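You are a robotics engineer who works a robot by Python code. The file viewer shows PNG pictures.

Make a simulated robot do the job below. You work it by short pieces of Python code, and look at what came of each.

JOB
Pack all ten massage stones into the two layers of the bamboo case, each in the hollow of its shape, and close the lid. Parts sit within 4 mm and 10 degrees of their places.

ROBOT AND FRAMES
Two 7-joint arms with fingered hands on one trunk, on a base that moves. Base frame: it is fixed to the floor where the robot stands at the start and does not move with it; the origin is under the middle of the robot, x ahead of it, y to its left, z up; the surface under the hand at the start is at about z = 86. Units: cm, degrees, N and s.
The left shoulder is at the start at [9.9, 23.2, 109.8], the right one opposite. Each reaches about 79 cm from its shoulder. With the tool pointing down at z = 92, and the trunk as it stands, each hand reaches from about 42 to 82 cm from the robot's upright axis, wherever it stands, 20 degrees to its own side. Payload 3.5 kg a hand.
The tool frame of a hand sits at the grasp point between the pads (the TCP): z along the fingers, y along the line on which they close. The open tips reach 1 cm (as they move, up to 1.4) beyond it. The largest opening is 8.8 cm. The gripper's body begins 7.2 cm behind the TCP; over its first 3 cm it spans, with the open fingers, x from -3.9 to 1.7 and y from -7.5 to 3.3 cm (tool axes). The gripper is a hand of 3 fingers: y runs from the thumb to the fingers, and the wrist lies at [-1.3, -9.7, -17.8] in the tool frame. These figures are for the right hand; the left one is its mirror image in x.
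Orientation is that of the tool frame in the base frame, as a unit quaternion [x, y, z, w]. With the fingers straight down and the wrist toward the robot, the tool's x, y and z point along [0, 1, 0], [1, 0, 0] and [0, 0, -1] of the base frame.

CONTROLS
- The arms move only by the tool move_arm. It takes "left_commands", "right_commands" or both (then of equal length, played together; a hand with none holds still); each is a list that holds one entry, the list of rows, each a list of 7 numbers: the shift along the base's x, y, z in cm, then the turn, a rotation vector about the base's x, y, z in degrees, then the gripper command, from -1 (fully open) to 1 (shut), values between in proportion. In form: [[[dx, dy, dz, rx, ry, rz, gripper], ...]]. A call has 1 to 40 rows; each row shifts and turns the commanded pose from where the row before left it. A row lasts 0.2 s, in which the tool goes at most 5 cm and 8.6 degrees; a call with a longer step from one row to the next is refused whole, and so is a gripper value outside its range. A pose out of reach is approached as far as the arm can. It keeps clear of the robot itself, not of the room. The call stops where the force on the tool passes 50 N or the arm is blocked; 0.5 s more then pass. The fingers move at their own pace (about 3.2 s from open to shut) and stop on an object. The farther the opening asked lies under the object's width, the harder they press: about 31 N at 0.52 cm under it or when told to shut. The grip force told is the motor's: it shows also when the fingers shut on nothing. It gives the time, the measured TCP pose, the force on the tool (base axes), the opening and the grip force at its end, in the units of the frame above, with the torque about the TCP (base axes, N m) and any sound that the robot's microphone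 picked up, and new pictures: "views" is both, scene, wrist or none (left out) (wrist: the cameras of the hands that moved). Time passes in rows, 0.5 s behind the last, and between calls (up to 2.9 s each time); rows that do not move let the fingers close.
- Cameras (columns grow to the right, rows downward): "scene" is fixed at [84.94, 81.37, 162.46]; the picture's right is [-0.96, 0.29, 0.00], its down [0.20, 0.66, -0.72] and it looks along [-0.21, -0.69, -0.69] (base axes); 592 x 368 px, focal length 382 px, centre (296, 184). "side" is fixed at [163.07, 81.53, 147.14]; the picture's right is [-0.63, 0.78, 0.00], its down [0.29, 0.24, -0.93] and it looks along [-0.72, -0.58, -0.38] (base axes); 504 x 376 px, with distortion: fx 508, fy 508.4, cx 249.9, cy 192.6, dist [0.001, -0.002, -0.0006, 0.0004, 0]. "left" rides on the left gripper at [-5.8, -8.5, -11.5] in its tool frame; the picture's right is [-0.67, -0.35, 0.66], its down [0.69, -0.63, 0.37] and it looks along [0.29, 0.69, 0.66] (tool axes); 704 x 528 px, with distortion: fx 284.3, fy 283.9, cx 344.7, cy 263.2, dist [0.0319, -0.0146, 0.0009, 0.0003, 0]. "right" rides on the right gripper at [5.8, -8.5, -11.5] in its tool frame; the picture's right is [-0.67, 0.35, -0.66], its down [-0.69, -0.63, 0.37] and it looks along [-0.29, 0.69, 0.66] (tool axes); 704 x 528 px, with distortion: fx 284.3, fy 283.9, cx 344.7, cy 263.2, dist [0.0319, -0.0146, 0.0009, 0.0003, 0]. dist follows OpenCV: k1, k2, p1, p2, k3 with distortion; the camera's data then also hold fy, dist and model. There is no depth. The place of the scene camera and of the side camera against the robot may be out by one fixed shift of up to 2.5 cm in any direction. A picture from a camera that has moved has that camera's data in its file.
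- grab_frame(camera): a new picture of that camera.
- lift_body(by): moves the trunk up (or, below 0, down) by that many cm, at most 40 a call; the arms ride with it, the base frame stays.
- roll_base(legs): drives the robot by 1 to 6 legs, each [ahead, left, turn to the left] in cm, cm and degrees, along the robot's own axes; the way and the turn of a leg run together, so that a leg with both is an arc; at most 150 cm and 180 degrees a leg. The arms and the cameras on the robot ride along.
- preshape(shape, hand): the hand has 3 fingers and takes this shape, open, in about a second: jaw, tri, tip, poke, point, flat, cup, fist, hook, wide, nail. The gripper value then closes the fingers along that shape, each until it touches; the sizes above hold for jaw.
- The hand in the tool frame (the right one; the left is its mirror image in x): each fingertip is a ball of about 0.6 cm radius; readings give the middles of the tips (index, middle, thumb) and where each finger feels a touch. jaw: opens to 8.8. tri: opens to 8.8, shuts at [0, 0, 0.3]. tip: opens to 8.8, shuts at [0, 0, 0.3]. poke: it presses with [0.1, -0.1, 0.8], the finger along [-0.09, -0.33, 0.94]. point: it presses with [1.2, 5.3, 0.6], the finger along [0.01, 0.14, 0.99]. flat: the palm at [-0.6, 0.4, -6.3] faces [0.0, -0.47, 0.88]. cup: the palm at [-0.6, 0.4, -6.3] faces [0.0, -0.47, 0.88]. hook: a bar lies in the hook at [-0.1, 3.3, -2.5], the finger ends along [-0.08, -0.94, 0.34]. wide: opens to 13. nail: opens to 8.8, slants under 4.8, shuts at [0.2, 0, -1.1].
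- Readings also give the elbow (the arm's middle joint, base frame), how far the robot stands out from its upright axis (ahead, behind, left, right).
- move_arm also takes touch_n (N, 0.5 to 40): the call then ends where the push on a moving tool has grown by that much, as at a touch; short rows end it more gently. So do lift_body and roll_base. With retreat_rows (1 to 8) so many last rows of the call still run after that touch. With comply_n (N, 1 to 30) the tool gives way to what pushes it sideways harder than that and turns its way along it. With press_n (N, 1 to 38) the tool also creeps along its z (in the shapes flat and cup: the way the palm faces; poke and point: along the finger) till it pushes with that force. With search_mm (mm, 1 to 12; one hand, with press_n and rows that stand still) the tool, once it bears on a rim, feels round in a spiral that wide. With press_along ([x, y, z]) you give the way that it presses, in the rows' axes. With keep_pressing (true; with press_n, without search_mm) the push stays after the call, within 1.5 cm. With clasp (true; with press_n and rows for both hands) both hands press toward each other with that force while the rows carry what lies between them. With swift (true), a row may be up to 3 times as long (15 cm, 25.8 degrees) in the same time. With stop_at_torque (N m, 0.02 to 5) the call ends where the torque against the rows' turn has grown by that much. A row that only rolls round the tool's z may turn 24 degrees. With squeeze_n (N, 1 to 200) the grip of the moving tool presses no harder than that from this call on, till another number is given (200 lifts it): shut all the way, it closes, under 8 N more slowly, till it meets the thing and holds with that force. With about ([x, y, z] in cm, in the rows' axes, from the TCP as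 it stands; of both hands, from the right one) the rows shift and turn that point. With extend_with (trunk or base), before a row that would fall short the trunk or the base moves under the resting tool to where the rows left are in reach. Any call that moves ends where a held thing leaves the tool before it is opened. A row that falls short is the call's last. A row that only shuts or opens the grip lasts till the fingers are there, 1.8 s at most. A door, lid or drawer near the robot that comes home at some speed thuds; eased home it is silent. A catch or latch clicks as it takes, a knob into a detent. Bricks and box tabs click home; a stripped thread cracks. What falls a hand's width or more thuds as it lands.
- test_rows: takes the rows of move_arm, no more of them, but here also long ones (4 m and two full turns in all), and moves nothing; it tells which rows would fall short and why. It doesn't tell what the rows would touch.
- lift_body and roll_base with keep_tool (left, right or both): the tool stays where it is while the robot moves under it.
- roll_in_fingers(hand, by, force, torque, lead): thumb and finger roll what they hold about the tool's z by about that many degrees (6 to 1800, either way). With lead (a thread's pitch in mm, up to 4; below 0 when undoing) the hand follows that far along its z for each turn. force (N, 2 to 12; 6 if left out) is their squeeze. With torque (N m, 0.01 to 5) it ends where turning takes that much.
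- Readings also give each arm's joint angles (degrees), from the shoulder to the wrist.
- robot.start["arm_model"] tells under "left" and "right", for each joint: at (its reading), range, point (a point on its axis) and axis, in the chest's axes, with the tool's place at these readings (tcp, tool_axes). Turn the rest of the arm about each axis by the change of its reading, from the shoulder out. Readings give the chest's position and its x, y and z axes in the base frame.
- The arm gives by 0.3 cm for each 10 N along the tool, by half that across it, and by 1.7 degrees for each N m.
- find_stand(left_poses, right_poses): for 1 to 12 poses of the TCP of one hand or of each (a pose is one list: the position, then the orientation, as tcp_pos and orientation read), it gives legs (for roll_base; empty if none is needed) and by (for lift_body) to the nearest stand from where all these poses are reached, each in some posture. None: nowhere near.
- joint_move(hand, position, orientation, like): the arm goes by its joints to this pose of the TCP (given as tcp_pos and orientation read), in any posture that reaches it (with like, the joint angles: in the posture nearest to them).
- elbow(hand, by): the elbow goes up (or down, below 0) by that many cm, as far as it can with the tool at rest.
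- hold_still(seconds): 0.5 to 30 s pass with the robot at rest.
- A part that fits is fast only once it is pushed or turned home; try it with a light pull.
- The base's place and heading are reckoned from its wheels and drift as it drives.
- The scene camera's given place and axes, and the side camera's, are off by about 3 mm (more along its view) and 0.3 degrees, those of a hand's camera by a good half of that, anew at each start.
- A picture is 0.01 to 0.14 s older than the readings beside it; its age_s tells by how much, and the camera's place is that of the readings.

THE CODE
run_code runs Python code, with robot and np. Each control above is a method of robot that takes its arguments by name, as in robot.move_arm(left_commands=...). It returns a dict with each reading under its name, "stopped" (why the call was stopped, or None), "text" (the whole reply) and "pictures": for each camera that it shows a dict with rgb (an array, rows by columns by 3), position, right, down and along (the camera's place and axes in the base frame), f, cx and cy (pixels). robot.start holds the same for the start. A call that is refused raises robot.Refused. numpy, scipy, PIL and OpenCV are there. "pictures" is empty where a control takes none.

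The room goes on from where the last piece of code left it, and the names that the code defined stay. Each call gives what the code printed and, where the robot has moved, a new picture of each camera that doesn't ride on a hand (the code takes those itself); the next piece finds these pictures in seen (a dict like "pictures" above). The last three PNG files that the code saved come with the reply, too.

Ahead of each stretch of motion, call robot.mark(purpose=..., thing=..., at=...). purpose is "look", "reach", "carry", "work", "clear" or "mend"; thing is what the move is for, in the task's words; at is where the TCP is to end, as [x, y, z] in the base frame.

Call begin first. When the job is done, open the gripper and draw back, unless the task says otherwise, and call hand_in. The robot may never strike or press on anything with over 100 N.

Request:
begin()

```text
The code runs in /workdir/runs/start0.
time_s: 0.0
left_tcp_pos: [39.83, 21.59, 117.8]
left_orientation: [0.707, 0.707, -0.001, 0.0]
left_force: [0.5, -0.3, -1.1]
left_torque: [-0.02, -0.01, 0.02]
left_gripper_width: 8.79
left_finger_force: 0.0
left_shape: jaw
left_fingertips: [[-0.5, 4.9, 0.25], [0.84, 5.05, 0.26], [-0.07, -5.04, 0.16]]
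left_joint angles: [118.0, 87.6, -48.5, 124.5, 146.7, -126.8, 112.4]
left_elbow: [23.07, 47.4, 122.6]
right_tcp_pos: [43.07, -17.88, 110.4]
right_orientation: [0.707, 0.707, 0.0, 0.0]
right_force: [0.5, 0.4, 0.2]
right_torque: [0.0, -0.02, -0.03]
right_gripper_width: 8.75
right_finger_force: 0.2
right_shape: jaw
right_fingertips: [[0.5, 4.84, 0.25], [-0.91, 4.96, 0.26], [0.01, -5.04, 0.16]]
right_joint angles: [121.0, 84.3, -67.0, 130.5, -122.2, 107.5, -139.1]
right_elbow: [24.77, -46.14, 122.39]
trunk travel left (down, up): [-16.4, 29.0]
robot x, y, heading: [-0.02, 0.06, -0.1]
stands out: [49.5, 23.2, 54.0, 52.5]
chest position: [3.97, 0.02, 108.24]
chest axes: [[0.9746, 0.0, -0.2237], [0.0, 1.0, -0.0001], [0.2237, 0.0001, 0.9746]]
at 0 s; pictures: scene, side
```

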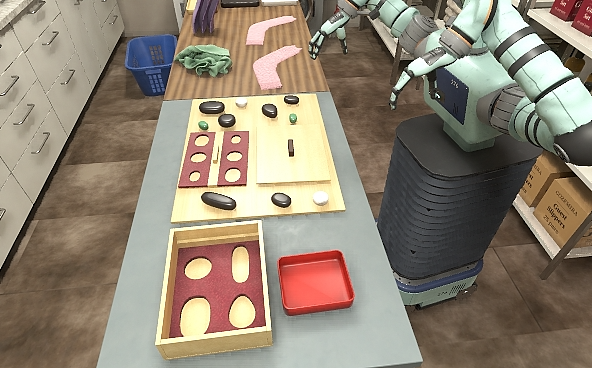

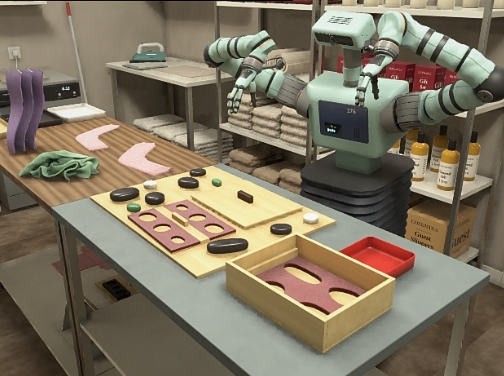

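```python
from PIL import Image
import cv2, json
print(robot.start.keys())
print({k:v for k,v in robot.start.items() if k not in('pictures','text')})
P={}
for c in ['scene','side','left','right']:
    r=robot.grab_frame(camera=c)
    p=r['pictures'][c]; P[c]=p
    print(c,{k:v for k,v in p.items() if k!='rgb'})
    Image.fromarray(p['rgb']).save(f'{c}0.png')
def crop(p,box,s,name):
    im=Image.fromarray(p['rgb'] if isinstance(p,dict) else p).crop(box)
    im=im.resize((im.width*s,im.height*s),Image.BICUBIC); im.save(name)
crop(P['scene'],(140,80,370,368),4,'a.png')
crop(P['side'],(80,150,430,360),4,'b.png')
Image.fromarray(np.hstack([P['left']['rgb'],P['right']['rgb']])).save('c.png')
```

```text
dict_keys(['stopped', 'text', 'time_s', 'left_tcp_pos', 'left_orientation', 'left_force', 'left_torque', 'left_gripper_width', 'left_finger_force', 'left_shape', 'left_fingertips', 'left_joint angles', 'left_elbow', 'right_tcp_pos', 'right_orientation', 'right_force', 'right_torque', 'right_gripper_width', 'right_finger_force', 'right_shape', 'right_fingertips', 'right_joint angles', 'right_elbow', 'trunk travel left (down, up)', 'robot x, y, heading', 'stands out', 'chest position', 'chest axes', 'pictures', 'arm_model'])
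{'stopped': None, 'time_s': 0.0, 'left_tcp_pos': [39.83, 21.59, 117.8], 'left_orientation': [0.707, 0.707, -0.001, 0.0], 'left_force': [0.5, -0.3, -1.1], 'left_torque': [-0.02, -0.01, 0.02], 'left_gripper_width': 8.79, 'left_finger_force': 0.0, 'left_shape': 'jaw', 'left_fingertips': [[-0.5, 4.9, 0.25], [0.84, 5.05, 0.26], [-0.07, -5.04, 0.16]], 'left_joint angles': [118.0, 87.6, -48.5, 124.5, 146.7, -126.8, 112.4], 'left_elbow': [23.07, 47.4, 122.6], 'right_tcp_pos': [43.07, -17.88, 110.4], 'right_orientation': [0.707, 0.707, 0.0, 0.0], 'right_force': [0.5, 0.4, 0.2], 'right_torque': [0.0, -0.02, -0.03], 'right_gripper_width': 8.75, 'right_finger_force': 0.2, 'right_shape': 'jaw', 'right_fingertips': [[0.5, 4.84, 0.25], [-0.91, 4.96, 0.26], [0.01, -5.04, 0.16]], 'right_joint angles': [121.0, 84.3, -67.0, 130.5, -122.2, 107.5, -139.1], 'right_elbow': [24.77, -46.14, 122.39], 'trunk travel left (down, up)': [-16.4, 29.0], 'robot x, y, heading': [-0.02, 0.06, -0.1], 'stands out': [49.5, 23.2, 54.0, 52.5], 'chest position': [3.97, 0.02, 108.24], 'chest axes': [[0.9746, 0.0, -0.2237], [0.0, 1.0, -0.0001], [0.2237, 0.0001, 0.9746]], 'arm_model': {'left': {'at': [118.03, 87.64, -48.52, 124.48, 146.69, -126.83, 112.41], 'range': [[-66.0, 170.0], [-23.0, 147.0], [-147.0, 147.0], [2.0, 144.0], [-164.0, 164.0], [-164.0, 164.0], [-172.0, 172.0]], 'point': [[3.64, 17.29, 0.07], [5.39, 23.16, 2.87], [8.05, 30.88, 6.75], [15.14, 47.4, 18.12], [17.15, 40.33, 24.29], [18.88, 22.75, 32.41], [23.1, 22.75, 28.89]], 'axis': [[0.0009, -0.9553, -0.2956], [-0.4725, -0.2609, 0.8418], [-0.294, -0.8538, -0.4297], [0.9043, -0.103, -0.4142], [-0.0886, 0.904, -0.4182], [-0.8973, 0.3294, -0.2939], [-0.7671, 0.0011, 0.6415]], 'slides': [False, False, False, False, False, False, False], 'tcp': [32.34,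 21.46, 17.29], 'tool_axes': [[-0.0002, 1.0, -0.002], [0.974, 0.0006, 0.2266], [0.2266, -0.0019, -0.974]]}, 'right': {'at': [121.03, 84.29, -67.05, 130.47, -122.16, 107.48, -139.06], 'range': [[-66.0, 170.0], [-23.0, 147.0], [-147.0, 147.0], [2.0, 144.0], [-164.0, 164.0], [-164.0, 164.0], [-172.0, 172.0]], 'point': [[3.64, -17.31, 0.06], [5.34, -23.16, 2.95], [8.34, -30.57, 7.15], [16.85, -46.23, 18.77], [20.23, -38.12, 22.63], [23.79, -19.33, 26.12], [28.01, -19.33, 22.59]], 'axis': [[-0.0009, -0.9554, 0.2954], [0.5181, -0.2531, -0.817], [0.332, -0.8208, 0.4648], [-0.7845, 0.0334, 0.6193], [0.1831, 0.9665, 0.1797], [0.0188, 0.6545, -0.7558], [0.7663, 0.0002, -0.6425]], 'slides': [False, False, False, False, False, False, False], 'tcp': [37.24, -18.06, 10.98], 'tool_axes': [[0.0002, 1.0, 0.0005], [0.9743, -0.0003, 0.2253], [0.2253, 0.0004, -0.9743]]}}}
scene {'position': array([ 84.94,  81.37, 162.46]), 'right': array([-0.9562,  0.2926,  0.    ]), 'down': array([ 0.2033,  0.6644, -0.7192]), 'along': array([-0.2105, -0.6877, -0.6948]), 'f': 381.6, 'cx': 296.0, 'cy': 184.0, 'age_s': 0.09}
side {'position': array([163.07,  81.53, 147.14]), 'right': array([-0.6301,  0.7765,  0.    ]), 'down': array([ 0.292 ,  0.2369, -0.9266]), 'along': array([-0.7195, -0.5839, -0.376 ]), 'f': 508.0, 'cx': 249.9, 'cy': 192.6, 'fy': 508.4, 'dist': array([ 0.001 , -0.002 , -0.0006,  0.0004,  0.    ]), 'model': 'radial', 'age_s': 0.085}
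left {'position': array([ 31.41,  15.77, 129.34]), 'right': array([-0.3479, -0.6712, -0.6547]), 'down': array([-0.6313,  0.684 , -0.3657]), 'along': array([ 0.6932,  0.2861, -0.6615]), 'f': 284.3, 'cx': 344.7, 'cy': 263.2, 'fy': 283.9, 'dist': array([ 0.0319, -0.0146,  0.0009,  0.0003,  0.    ]), 'model': 'radial', 'age_s': 0.081}
right {'position': array([ 34.63, -12.24, 121.97]), 'right': array([ 0.3494, -0.6704,  0.6546]), 'down': array([-0.6297, -0.6853, -0.3659]), 'along': array([ 0.6939, -0.2843, -0.6615]), 'f': 284.3, 'cx': 344.7, 'cy': 263.2, 'fy': 283.9, 'dist': array([ 0.0319, -0.0146,  0.0009,  0.0003,  0.    ]), 'model': 'radial', 'age_s': 0.086}
at 0 s; pictures: a.png, b.png, c.png
```

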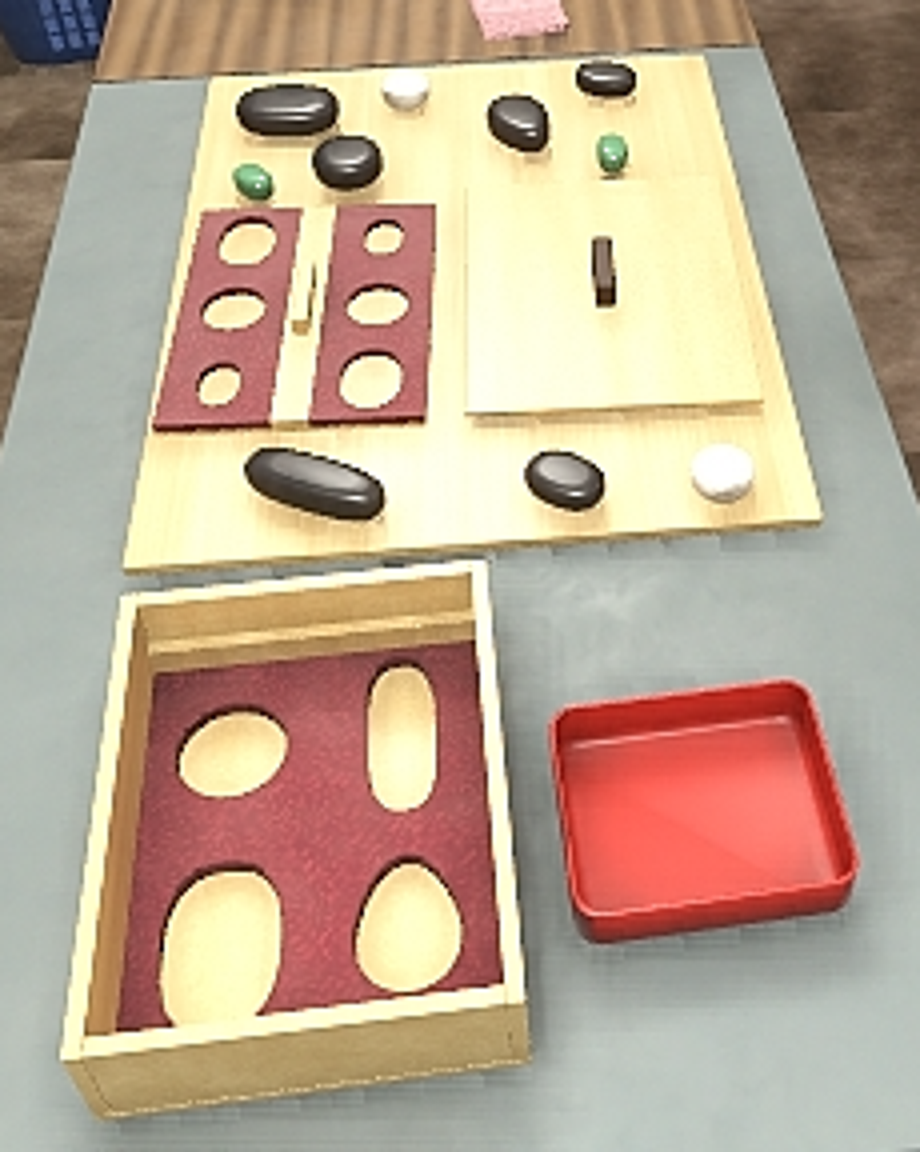

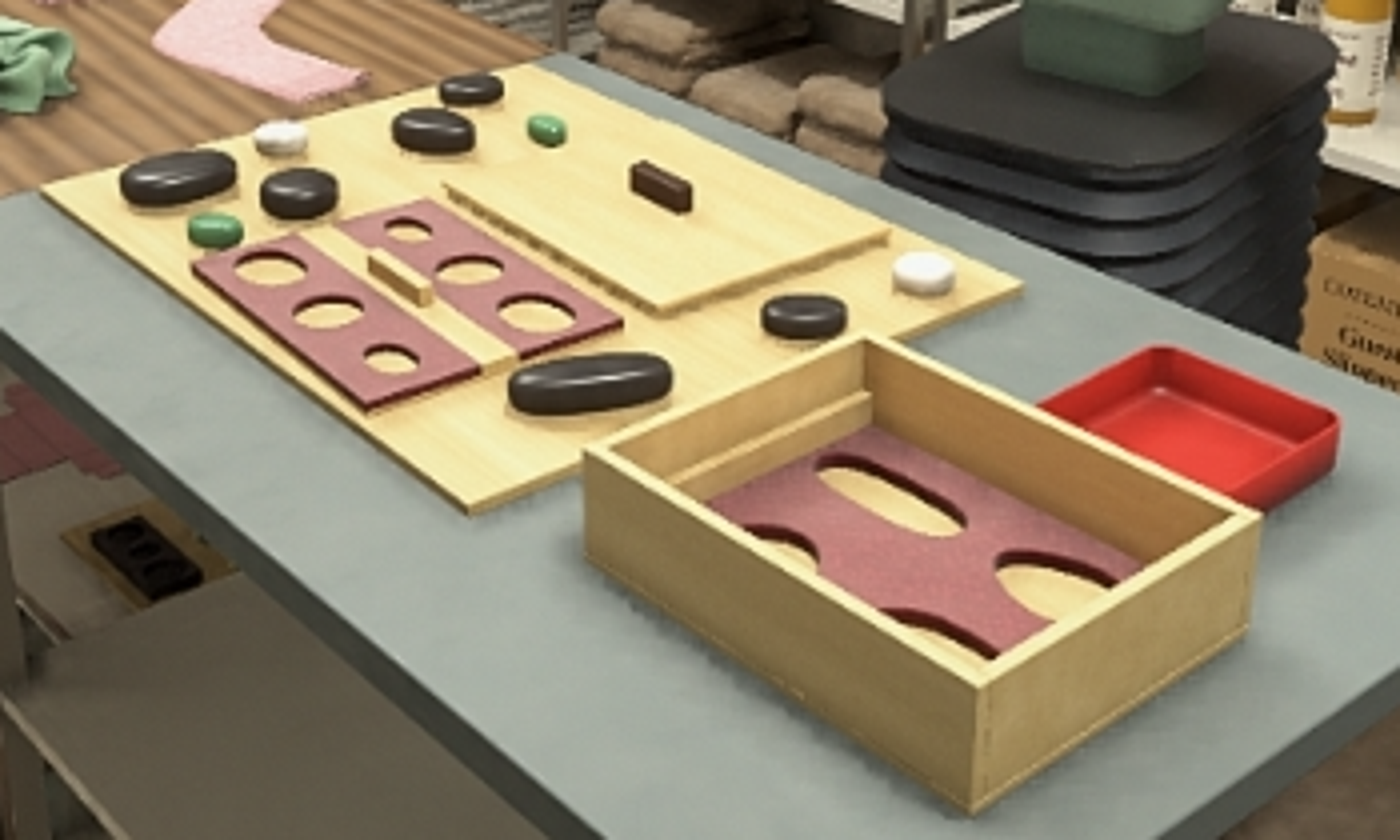

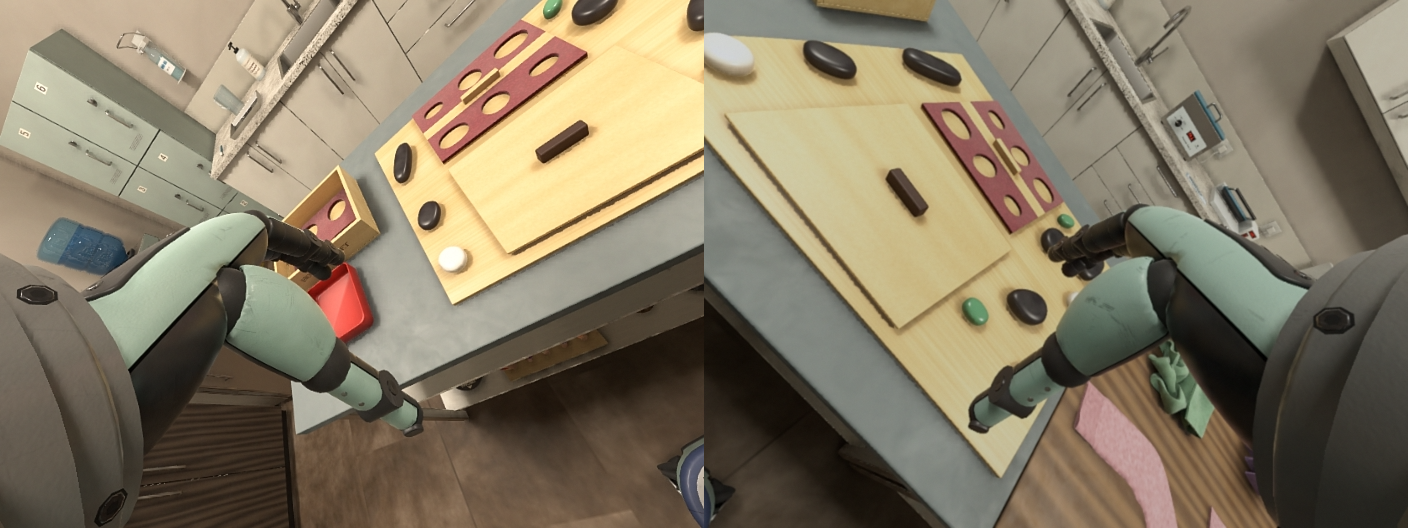

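```python
from scipy.spatial.transform import Rotation as Rot
from scipy.optimize import least_squares
def grab(c,n=6):
    acc=None
    for i in range(n):
        r=robot.grab_frame(camera=c); p=r['pictures'][c]
        acc=p['rgb'].astype(float) if acc is None else acc+p['rgb']
    p=dict(p); p['rgb']=(acc/n+0.5).astype(np.uint8); return p
def K(p): return np.array([[p['f'],0,p['cx']],[0,p.get('fy',p['f']),p['cy']],[0,0,1.]])
def D(p): return np.array(p.get('dist',np.zeros(5)),float)
def RM(p): return np.array([p['right'],p['down'],p['along']],float)
def proj(p,X):
    X=np.asarray(X,float); sh=X.shape[:-1]
    Xc=(X.reshape(-1,3)-p['position'])@RM(p).T
    x=Xc[:,0]/Xc[:,2]; y=Xc[:,1]/Xc[:,2]; k1,k2,p1,p2,k3=D(p); r2=x*x+y*y
    r2c=np.minimum(r2,3.0)
    rad=1+k1*r2c+k2*r2c**2
    xd=x*rad+2*p1*x*y+p2*(r2+2*x*x); yd=y*rad+p1*(r2+2*y*y)+2*p2*x*y
    k=K(p); uv=np.stack([xd*k[0,0]+k[0,2],yd*k[1,1]+k[1,2]],1)
    uv[Xc[:,2]<=0]=-1e4
    return uv.reshape(sh+(2,))
def ray(p,uv):
    uv=np.asarray(uv,float).reshape(-1,1,2)
    n=cv2.undistortPoints(uv,K(p),D(p)).reshape(-1,2)
    d=np.c_[n,np.ones(len(n))]@RM(p)
    return d/np.linalg.norm(d,axis=1,keepdims=True)
def onz(p,uv,z):
    d=ray(p,uv); o=np.array(p['position']); return o+d*((z-o[2])/d[:,2])[:,None]
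def tri(obs):
    A=np.zeros((3,3));b=np.zeros(3)
    for p,uv in obs:
        d=ray(p,uv)[0]; M=np.eye(3)-np.outer(d,d); A+=M; b+=M@p['position']
    X=np.linalg.solve(A,b)
    return X,[np.round(proj(p,X)-np.array(uv),1) for p,uv in obs]
def ortho(p,z,xr,yr,s):
    # picture: up=+x, right=-y
    xs=xr[1]-(np.arange(int((xr[1]-xr[0])*s))+.5)/s; ys=yr[1]-(np.arange(int((yr[1]-yr[0])*s))+.5)/s
    X=np.stack(list(np.meshgrid(xs,ys,indexing='ij'))+[np.full((len(xs),len(ys)),z)],-1)
    uv=proj(p,X).astype(np.float32)
    return cv2.remap(p['rgb'],uv[...,0],uv[...,1],cv2.INTER_CUBIC)
def grid(im,xr,yr,s,step=5):
    im=im.copy()
    for x in np.arange(np.ceil(xr[0]/step)*step,xr[1],step):
        r=int((xr[1]-x)*s); cv2.line(im,(0,r),(12,r),(0,0,255),1); cv2.putText(im,f'{x:.0f}',(14,r+4),0,0.4,(0,0,255),1)
        for y in np.arange(np.ceil(yr[0]/step)*step,yr[1],step):
            c=int((yr[1]-y)*s); cv2.drawMarker(im,(c,r),(0,0,255),0,5,1)
    for y in np.arange(np.ceil(yr[0]/step)*step,yr[1],step):
        c=int((yr[1]-y)*s); cv2.putText(im,f'{y:.0f}',(c-8,12),0,0.4,(0,0,255),1)
    return im
def save(a,n): Image.fromarray(a).save(n)
t0=robot.grab_frame(camera='scene')
P0={c:grab(c,8) for c in ['scene','side','left','right']}
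r=robot.grab_frame(camera='scene'); print(r['text'])
crop(P0['scene'],(140,80,370,368),5,'a.png')
crop(P0['left'],(260,0,704,350),3,'b.png')
crop(P0['right'],(0,0,440,490),3,'c.png')
```

```text
taken
at 0 s; pictures: a.png, b.png, c.png
```

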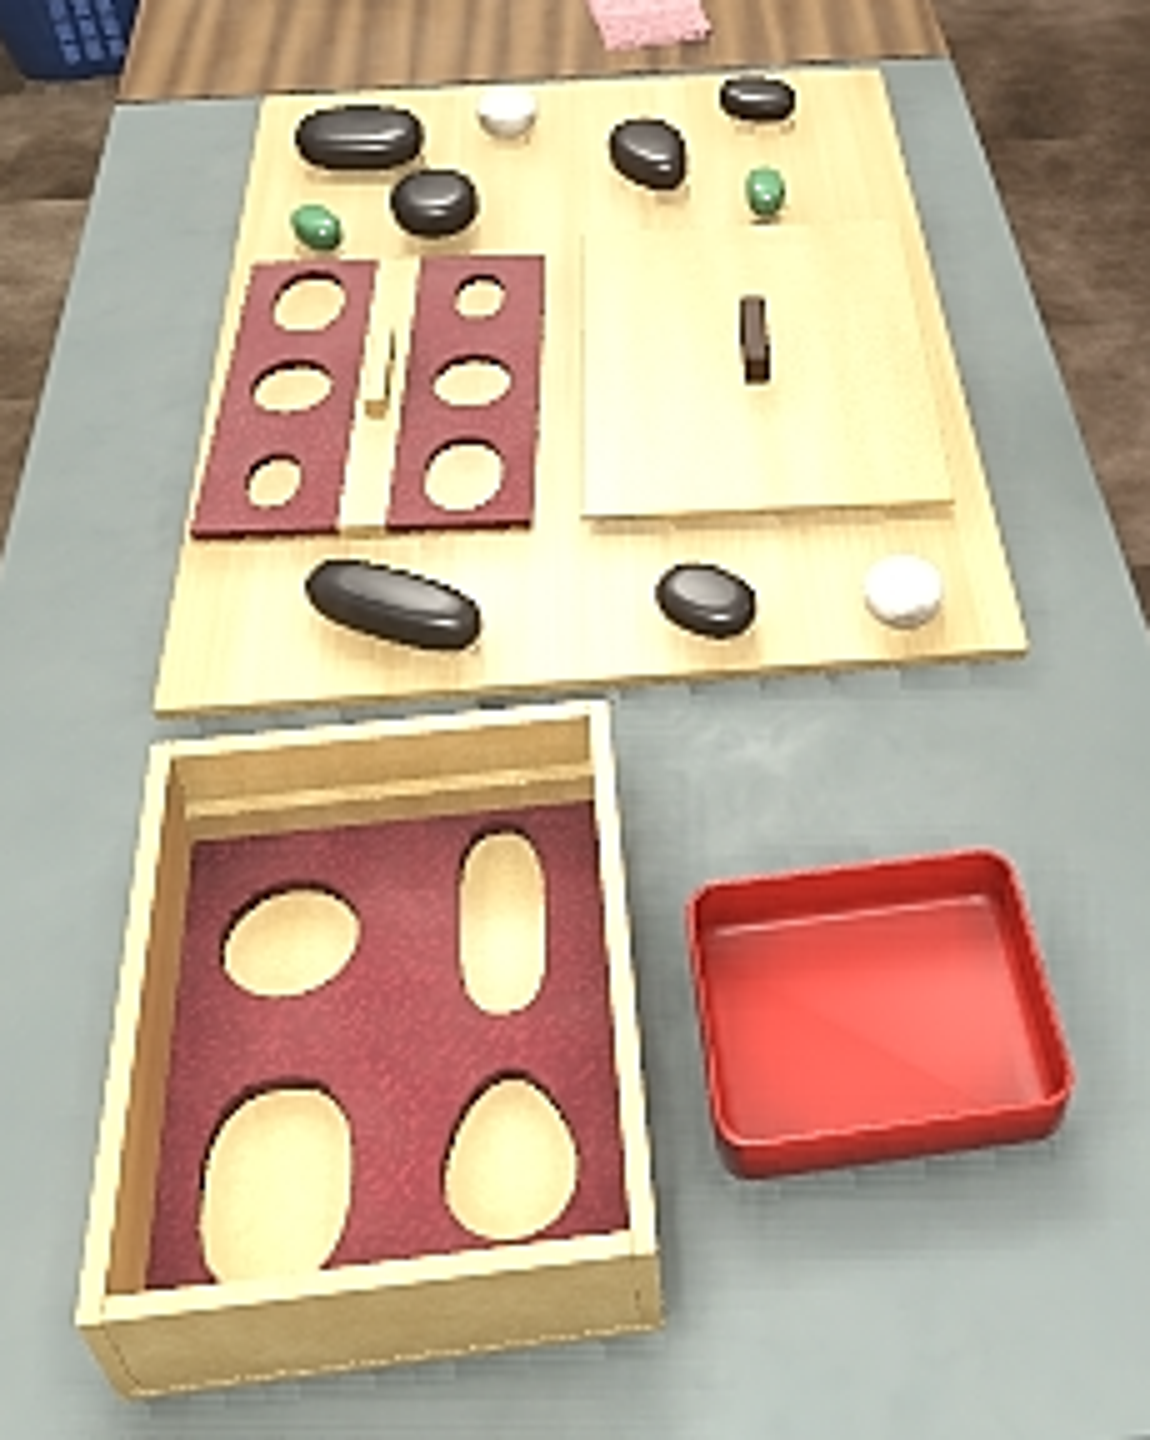

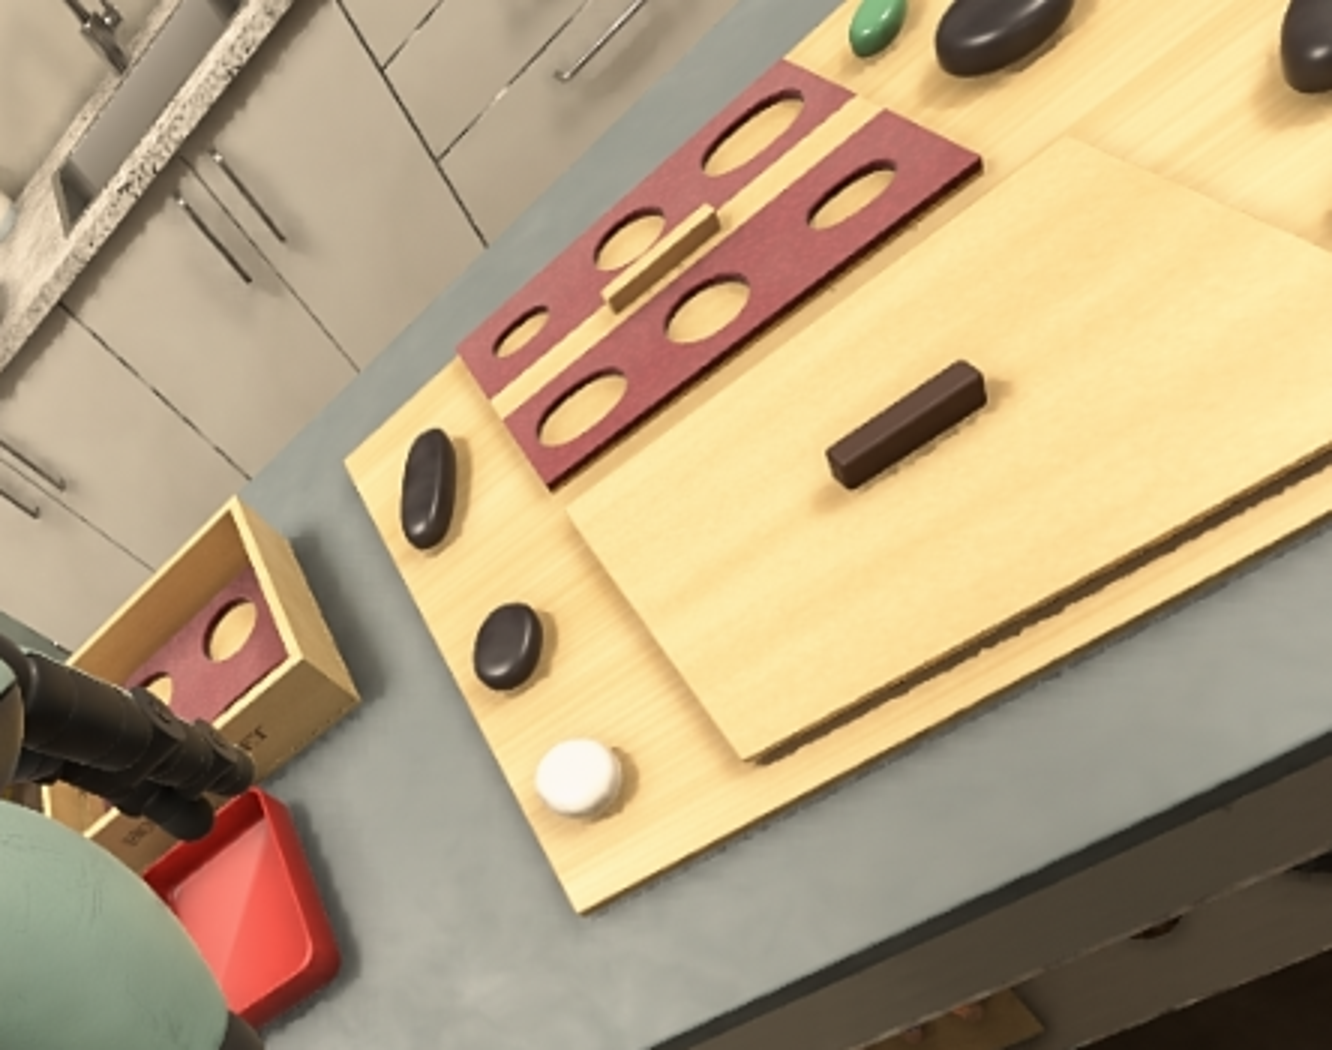

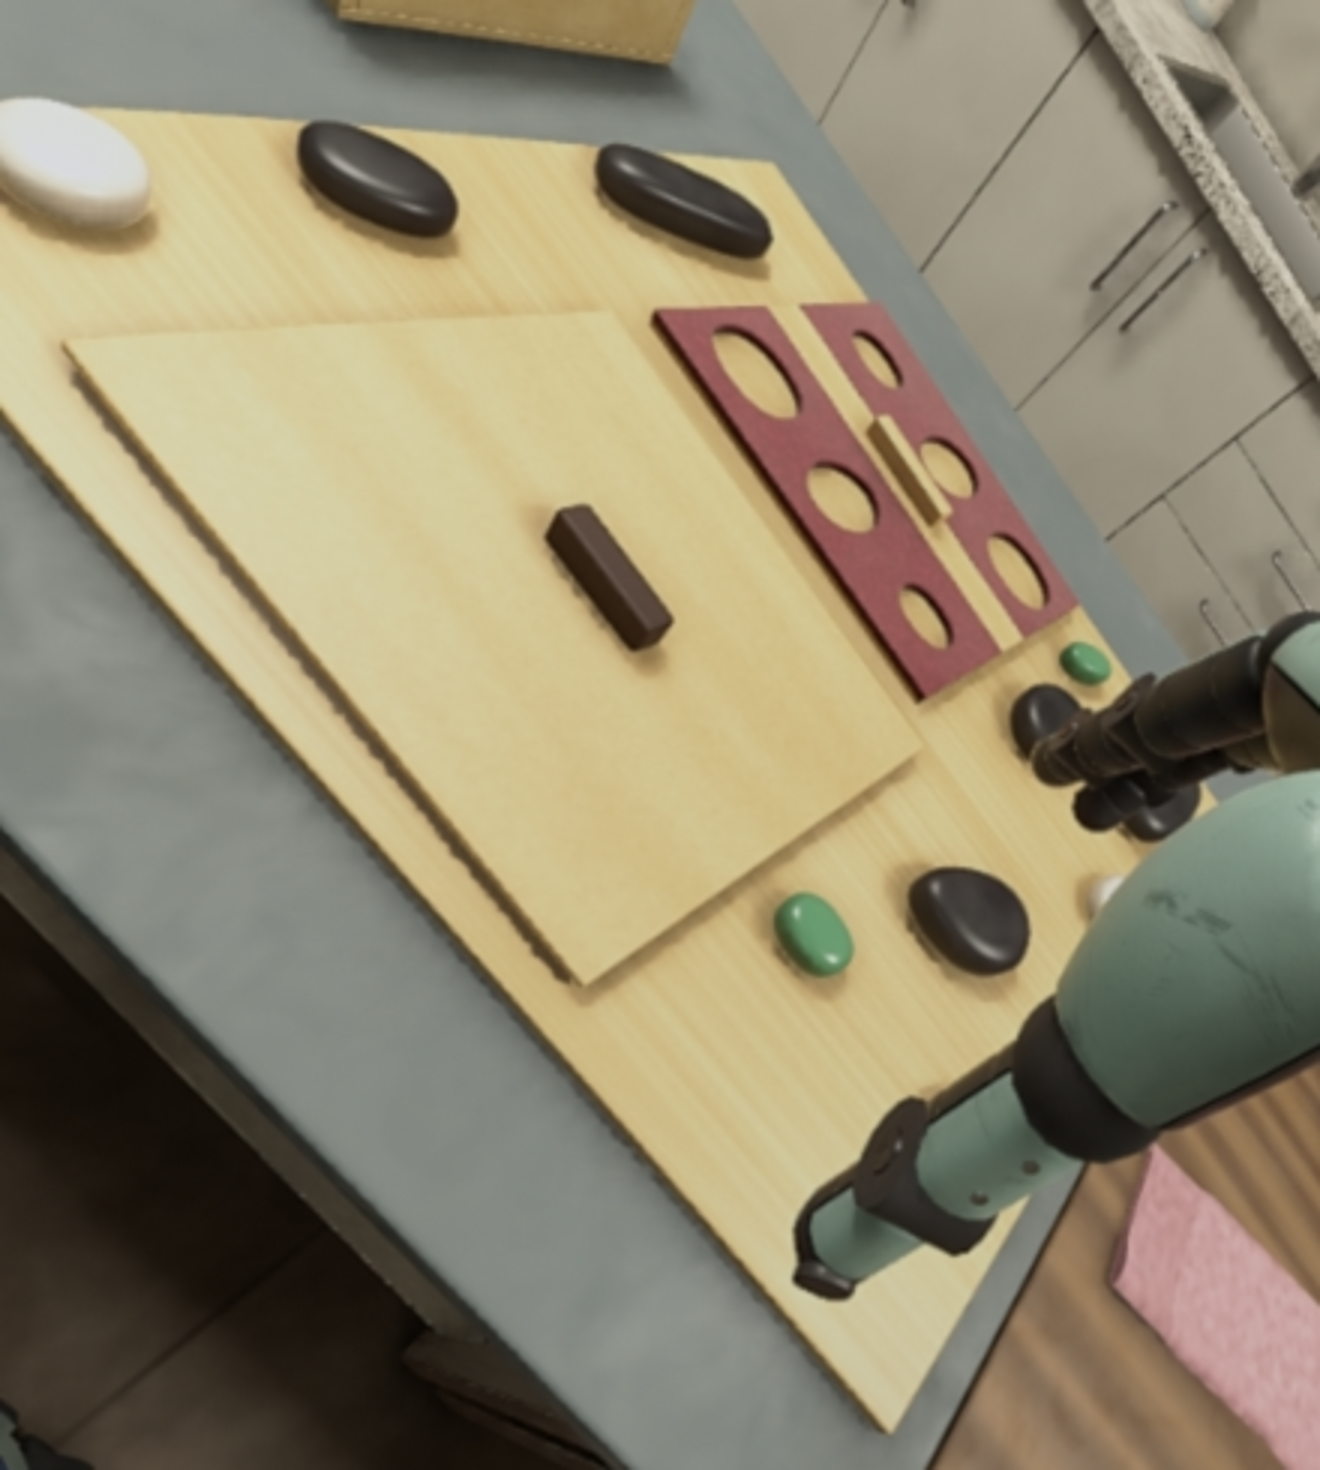

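```python
crop(P0['side'],(80,155,350,290),6,'a.png')
crop(P0['side'],(215,220,425,365),7,'b.png')
```

```text
at 0 s; pictures: a.png, b.png
```

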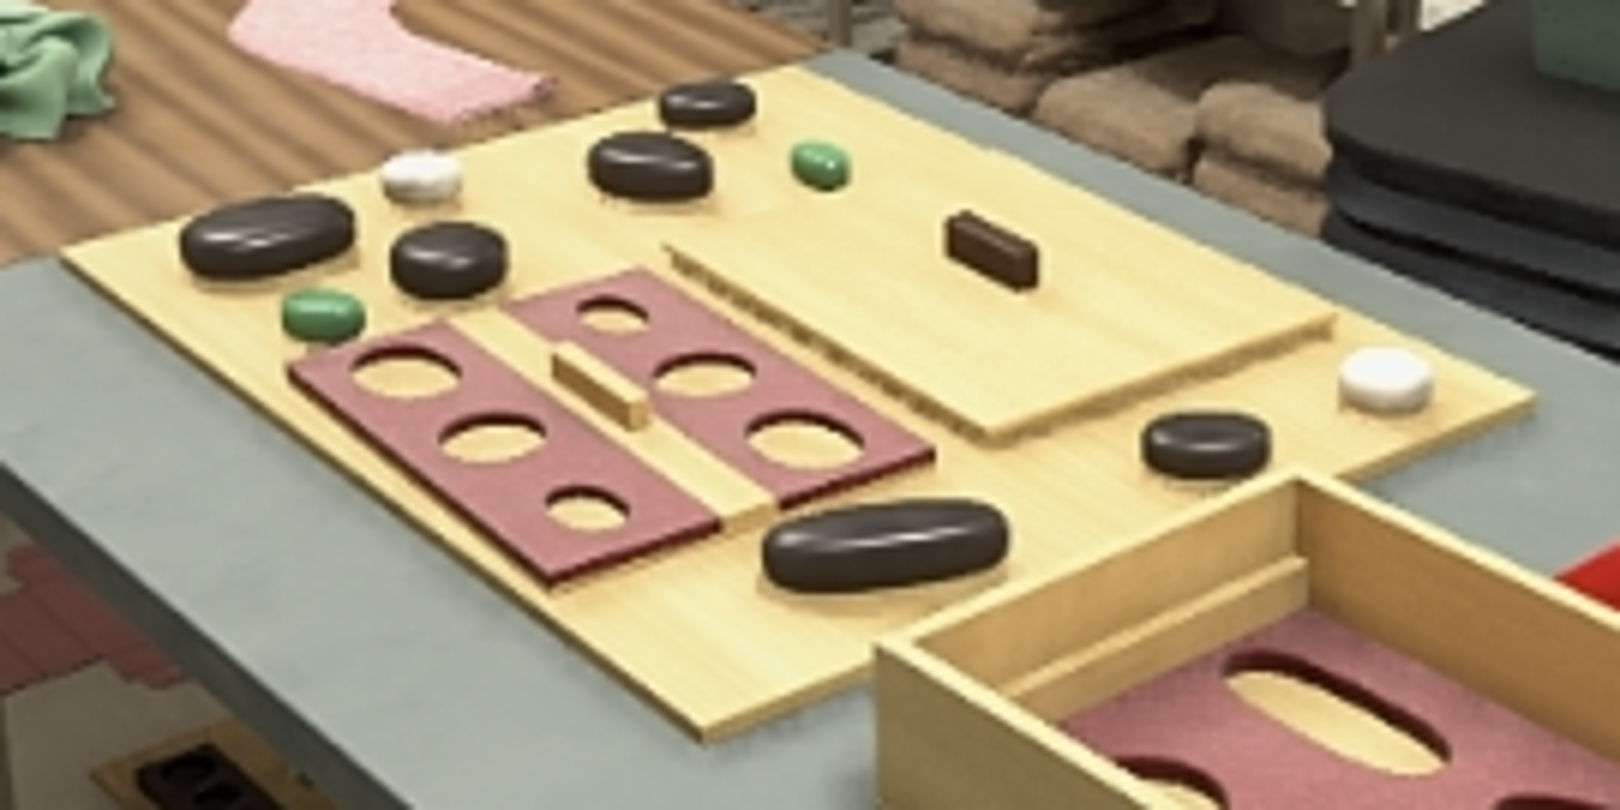

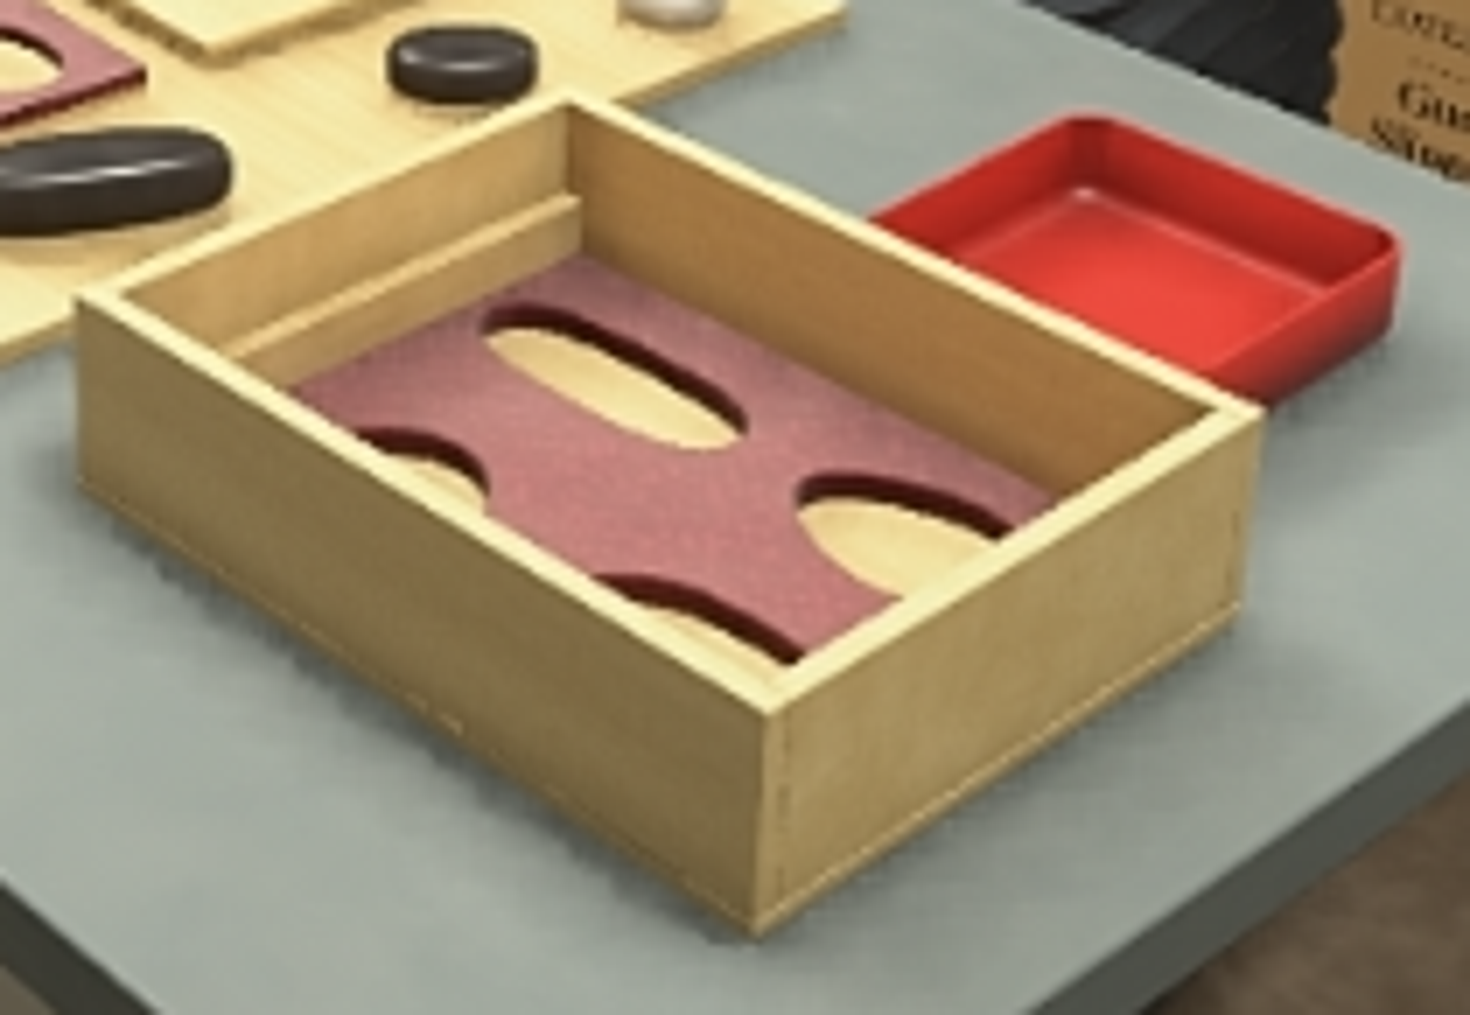

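```python
def cv_(o,s,d): return {k:(o[0]+v[0]/s-.5,o[1]+v[1]/s-.5) for k,v in d.items()}
OBS={}
OBS['scene']=cv_((140,80),5,dict(bNL=(1027,648),bFL=(155,710),bFR=(263,97),bNR=(880,69),tFL=(192,523),tNL=(531,514),tNR=(545,255),tFR=(253,263),lFL=(582,513),lNL=(953,499),cFR=(151,744),cNR=(609,701),cNL=(657,1251),cFL=(77,1325),iFR=(172,759),iNR=(589,715),iNL=(632,1229),iFL=(106,1296),dFL=(121,1402),dNL=(663,1328)))
OBS['left']=cv_((260,0),3,dict(bNL=(581,911),bFL=(344,461),tFL=(457,351),tNL=(549,483),tNR=(981,156),tFR=(785,58),lFL=(567,511),lNL=(746,759),lFR=(1066,135),cFR=(234,497),cNR=(301,658),dNR=(360,700)))
OBS['right']=cv_((0,0),3,dict(bFL=(773,162),bNR=(891,1431),tFL=(880,303),tNL=(657,309),tNR=(925,694),tFR=(1079,604),lFL=(609,310),lNL=(66,343),lNR=(585,984),lFR=(921,747),dNR=(339,18),dFR=(669,63)))
OBS['side']=cv_((80,155),6,dict(bNL=(1535,394),bFL=(704,727),bFR=(60,253),bNR=(790,65),tFL=(551,574),tNL=(935,448),tNR=(640,266),tFR=(289,367),lFL=(986,430),lNL=(1335,315),lFR=(662,243)))
OBS['side'].update(cv_((215,220),7,dict(cFR=(76,297),cNR=(570,88),cNL=(1263,410),cFL=(768,714),iFR=(121,295),iNR=(568,104),iNL=(1222,408),dFR=(79,485),dFL=(757,938),dNL=(1241,612))))
for k in OBS['left']:
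    if k in OBS['right']:
        X,e=tri([(P0[c],OBS[c][k]) for c in('left','right')]); print(k,X.round(2),e)
def adj(p,v):
    q=dict(p); R=Rot.from_rotvec(np.radians(v[3:6])).as_matrix()
    q['position']=np.array(p['position'])+v[:3]
    for a in('right','down','along'): q[a]=R@np.array(p[a])
    return q
cams=['scene','side','left','right']
names=sorted(k for k in set().union(*[set(o) for o in OBS.values()]) if sum(k in OBS[c] for c in cams)>=2)
X0=np.array([tri([(P0[c],OBS[c][k]) for c in cams if k in OBS[c]])[0] for k in names])
def res(v):
    out=[]; X=v[27:].reshape(-1,3); sh=v[24:27]
    for i,c in enumerate(cams):
        w=v[6*i:6*i+6].copy()
        s=(.3,.3) if i<2 else (.17,.17)
        out+=list(w[:3]/s[0])+list(w[3:]/s[1])
        if i<2: w[:3]+=sh
        q=adj(P0[c],w)
        for j,k in enumerate(names):
            if k in OBS[c]: out+=list((proj(q,X[j])-OBS[c][k])/.5)
    out+=list(sh/1.5)
    for g in 'btlcd':
        z=[X[j,2] for j,k in enumerate(names) if k[0]==g or (g=='c' and k[0]=='i')]; out+=list((z-np.mean(z))/.05)
    return np.array(out)
sol=least_squares(res,np.r_[np.zeros(27),X0.ravel()],loss='soft_l1')
v=sol.x; print(v[:24].reshape(4,6).round(2),v[24:27].round(2),sol.cost)
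PT=dict(zip(names,v[27:].reshape(-1,3)))
for k in names: print(k,PT[k].round(2))
ADJ={c:v[6*i:6*i+6]+(np.r_[v[24:27],0,0,0] if i<2 else 0) for i,c in enumerate(cams)}
Q0={c:adj(P0[c],ADJ[c]) for c in cams}
for c in cams: print(c,{k:tuple((proj(Q0[c],PT[k])-OBS[c][k]).round(1)) for k in OBS[c] if k in PT})
```

```text
bFL [96.05 12.38 87.17] [array([-0., -0.]), array([ 0., -0.])]
tFL [92.98  1.16 88.14] [array([-0.2, -0.3]), array([-0.2,  0.2])]
tNL [74.87  5.51 88.46] [array([ 0., -0.]), array([ 0., -0.])]
tNR [ 68.87 -17.91  88.57] [array([0.3, 0.3]), array([ 0.3, -0.3])]
tFR [ 86.72 -22.54  88.42] [array([0.1, 0.1]), array([ 0.1, -0.1])]
lFL [72.11  6.25 88.39] [array([-0.2, -0.2]), array([-0.2,  0.2])]
lNL [52.27 10.86 88.23] [array([0.2, 0.1]), array([ 0.3, -0.2])]
lFR [ 66.06 -19.57  88.4 ] [array([0.7, 0.7]), array([ 0.7, -0.6])]
dNR [75.1  23.76 86.45] [array([0.3, 0.4]), array([ 0.7, -0.5])]
[[ 0.01  0.   -0.07  0.15  0.31 -0.34]
 [-0.01  0.01  0.03  0.04 -0.12 -0.  ]
 [-0.03  0.04 -0.07  0.04 -0.01 -0.01]
 [ 0.03 -0.05  0.09 -0.01  0.07  0.07]] [-0.19  0.26 -1.4 ] 17.649923717000128
bFL [95.91 12.45 87.13]
bFR [ 84.17 -44.06  87.13]
bNL [52.12 21.46 87.12]
bNR [ 40.33 -35.07  87.13]
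cFL [99.7  46.68 93.23]
cFR [95.28 20.45 93.23]
cNL [79.32 50.15 93.23]
cNR [74.86 23.95 93.24]
dFL [99.7  46.77 86.55]
dFR [95.08 20.22 86.56]
dNL [79.31 50.17 86.57]
dNR [74.89 23.68 86.55]
iFR [94.44 21.46 93.24]
iNL [79.96 49.15 93.24]
iNR [75.86 24.56 93.23]
lFL [72.25  6.28 88.24]
lFR [ 66.19 -19.62  88.22]
lNL [52.27 10.9  88.19]
tFL [92.8   1.15 88.29]
tFR [ 86.89 -22.55  88.27]
tNL [74.98  5.57 88.3 ]
tNR [ 69.1  -18.02  88.3 ]
scene {'bNL': (np.float64(-0.1), np.float64(-0.5)), 'bFL': (np.float64(-0.2), np.float64(-0.5)), 'bFR': (np.float64(0.2), np.float64(0.1)), 'bNR': (np.float64(-0.2), np.float64(-0.2)), 'tFL': (np.float64(0.1), np.float64(1.2)), 'tNL': (np.float64(0.1), np.float64(0.5)), 'tNR': (np.float64(-0.0), np.float64(-0.3)), 'tFR': (np.float64(0.5), np.float64(-0.3)), 'lFL': (np.float64(0.2), np.float64(0.5)), 'lNL': (np.float64(-0.1), np.float64(-0.1)), 'cFR': (np.float64(-0.0), np.float64(0.3)), 'cNR': (np.float64(-0.4), np.float64(0.0)), 'cNL': (np.float64(-0.1), np.float64(-0.2)), 'cFL': (np.float64(-0.2), np.float64(-0.1)), 'iFR': (np.float64(-0.1), np.float64(-0.2)), 'iNR': (np.float64(0.0), np.float64(0.1)), 'iNL': (np.float64(0.2), np.float64(0.2)), 'dFL': (np.float64(-0.1), np.float64(-0.1)), 'dNL': (np.float64(0.2), np.float64(0.0))}
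side {'bNL': (np.float64(-0.2), np.float64(-0.1)), 'bFL': (np.float64(-0.2), np.float64(0.1)), 'bFR': (np.float64(-0.1), np.float64(0.1)), 'bNR': (np.float64(0.3), np.float64(0.2)), 'tFL': (np.float64(-0.0), np.float64(-0.1)), 'tNL': (np.float64(-0.2), np.float64(-0.2)), 'tNR': (np.float64(0.4), np.float64(0.4)), 'tFR': (np.float64(-0.3), np.float64(-0.5)), 'lFL': (np.float64(0.2), np.float64(0.2)), 'lNL': (np.float64(0.2), np.float64(-0.3)), 'lFR': (np.float64(-0.0), np.float64(0.2)), 'cFR': (np.float64(0.1), np.float64(-0.1)), 'cNR': (np.float64(-0.1), np.float64(-0.2)), 'cNL': (np.float64(0.1), np.float64(0.1)), 'cFL': (np.float64(0.2), np.float64(-0.1)), 'iFR': (np.float64(0.1), np.float64(0.1)), 'iNR': (np.float64(-0.1), np.float64(-0.2)), 'iNL': (np.float64(-0.3), np.float64(0.0)), 'dFR': (np.float64(0.1), np.float64(0.0)), 'dFL': (np.float64(0.1), np.float64(0.0)), 'dNL': (np.float64(-0.2), np.float64(0.2))}
left {'bNL': (np.float64(-0.2), np.float64(0.2)), 'bFL': (np.float64(0.1), np.float64(0.1)), 'tFL': (np.float64(-0.1), np.float64(-1.0)), 'tNL': (np.float64(-0.2), np.float64(-0.0)), 'tNR': (np.float64(-0.1), np.float64(0.1)), 'tFR': (np.float64(-0.3), np.float64(-0.0)), 'lFL': (np.float64(-0.4), np.float64(-0.4)), 'lNL': (np.float64(0.1), np.float64(-0.2)), 'lFR': (np.float64(0.4), np.float64(0.4)), 'cFR': (np.float64(0.1), np.float64(-0.3)), 'cNR': (np.float64(0.2), np.float64(0.4)), 'dNR': (np.float64(0.7), np.float64(0.1))}
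right {'bFL': (np.float64(-0.5), np.float64(-0.0)), 'bNR': (np.float64(0.0), np.float64(0.0)), 'tFL': (np.float64(-0.2), np.float64(0.0)), 'tNL': (np.float64(-0.1), np.float64(0.3)), 'tNR': (np.float64(0.2), np.float64(0.2)), 'tFR': (np.float64(-0.1), np.float64(0.0)), 'lFL': (np.float64(-0.1), np.float64(0.6)), 'lNL': (np.float64(-0.0), np.float64(-0.2)), 'lFR': (np.float64(0.4), np.float64(-0.4)), 'dNR': (np.float64(0.2), np.float64(-0.4)), 'dFR': (np.float64(0.1), np.float64(0.0))}
at 0 s; pictures: none, as the robot has not moved
```

```python
np.set_printoptions(suppress=True,precision=2,linewidth=160)
xr=(35,105); yr=(-50,58)
save(grid(ortho(Q0['scene'],88.3,xr,yr,14),xr,yr,14),'a.png')
save(grid(ortho(Q0['left'],88.3,xr,yr,14),xr,yr,14),'b.png')
save(grid(ortho(Q0['right'],88.3,xr,yr,14),xr,yr,14),'c.png')
```

```text
at 0 s; pictures: a.png, b.png, c.png
```

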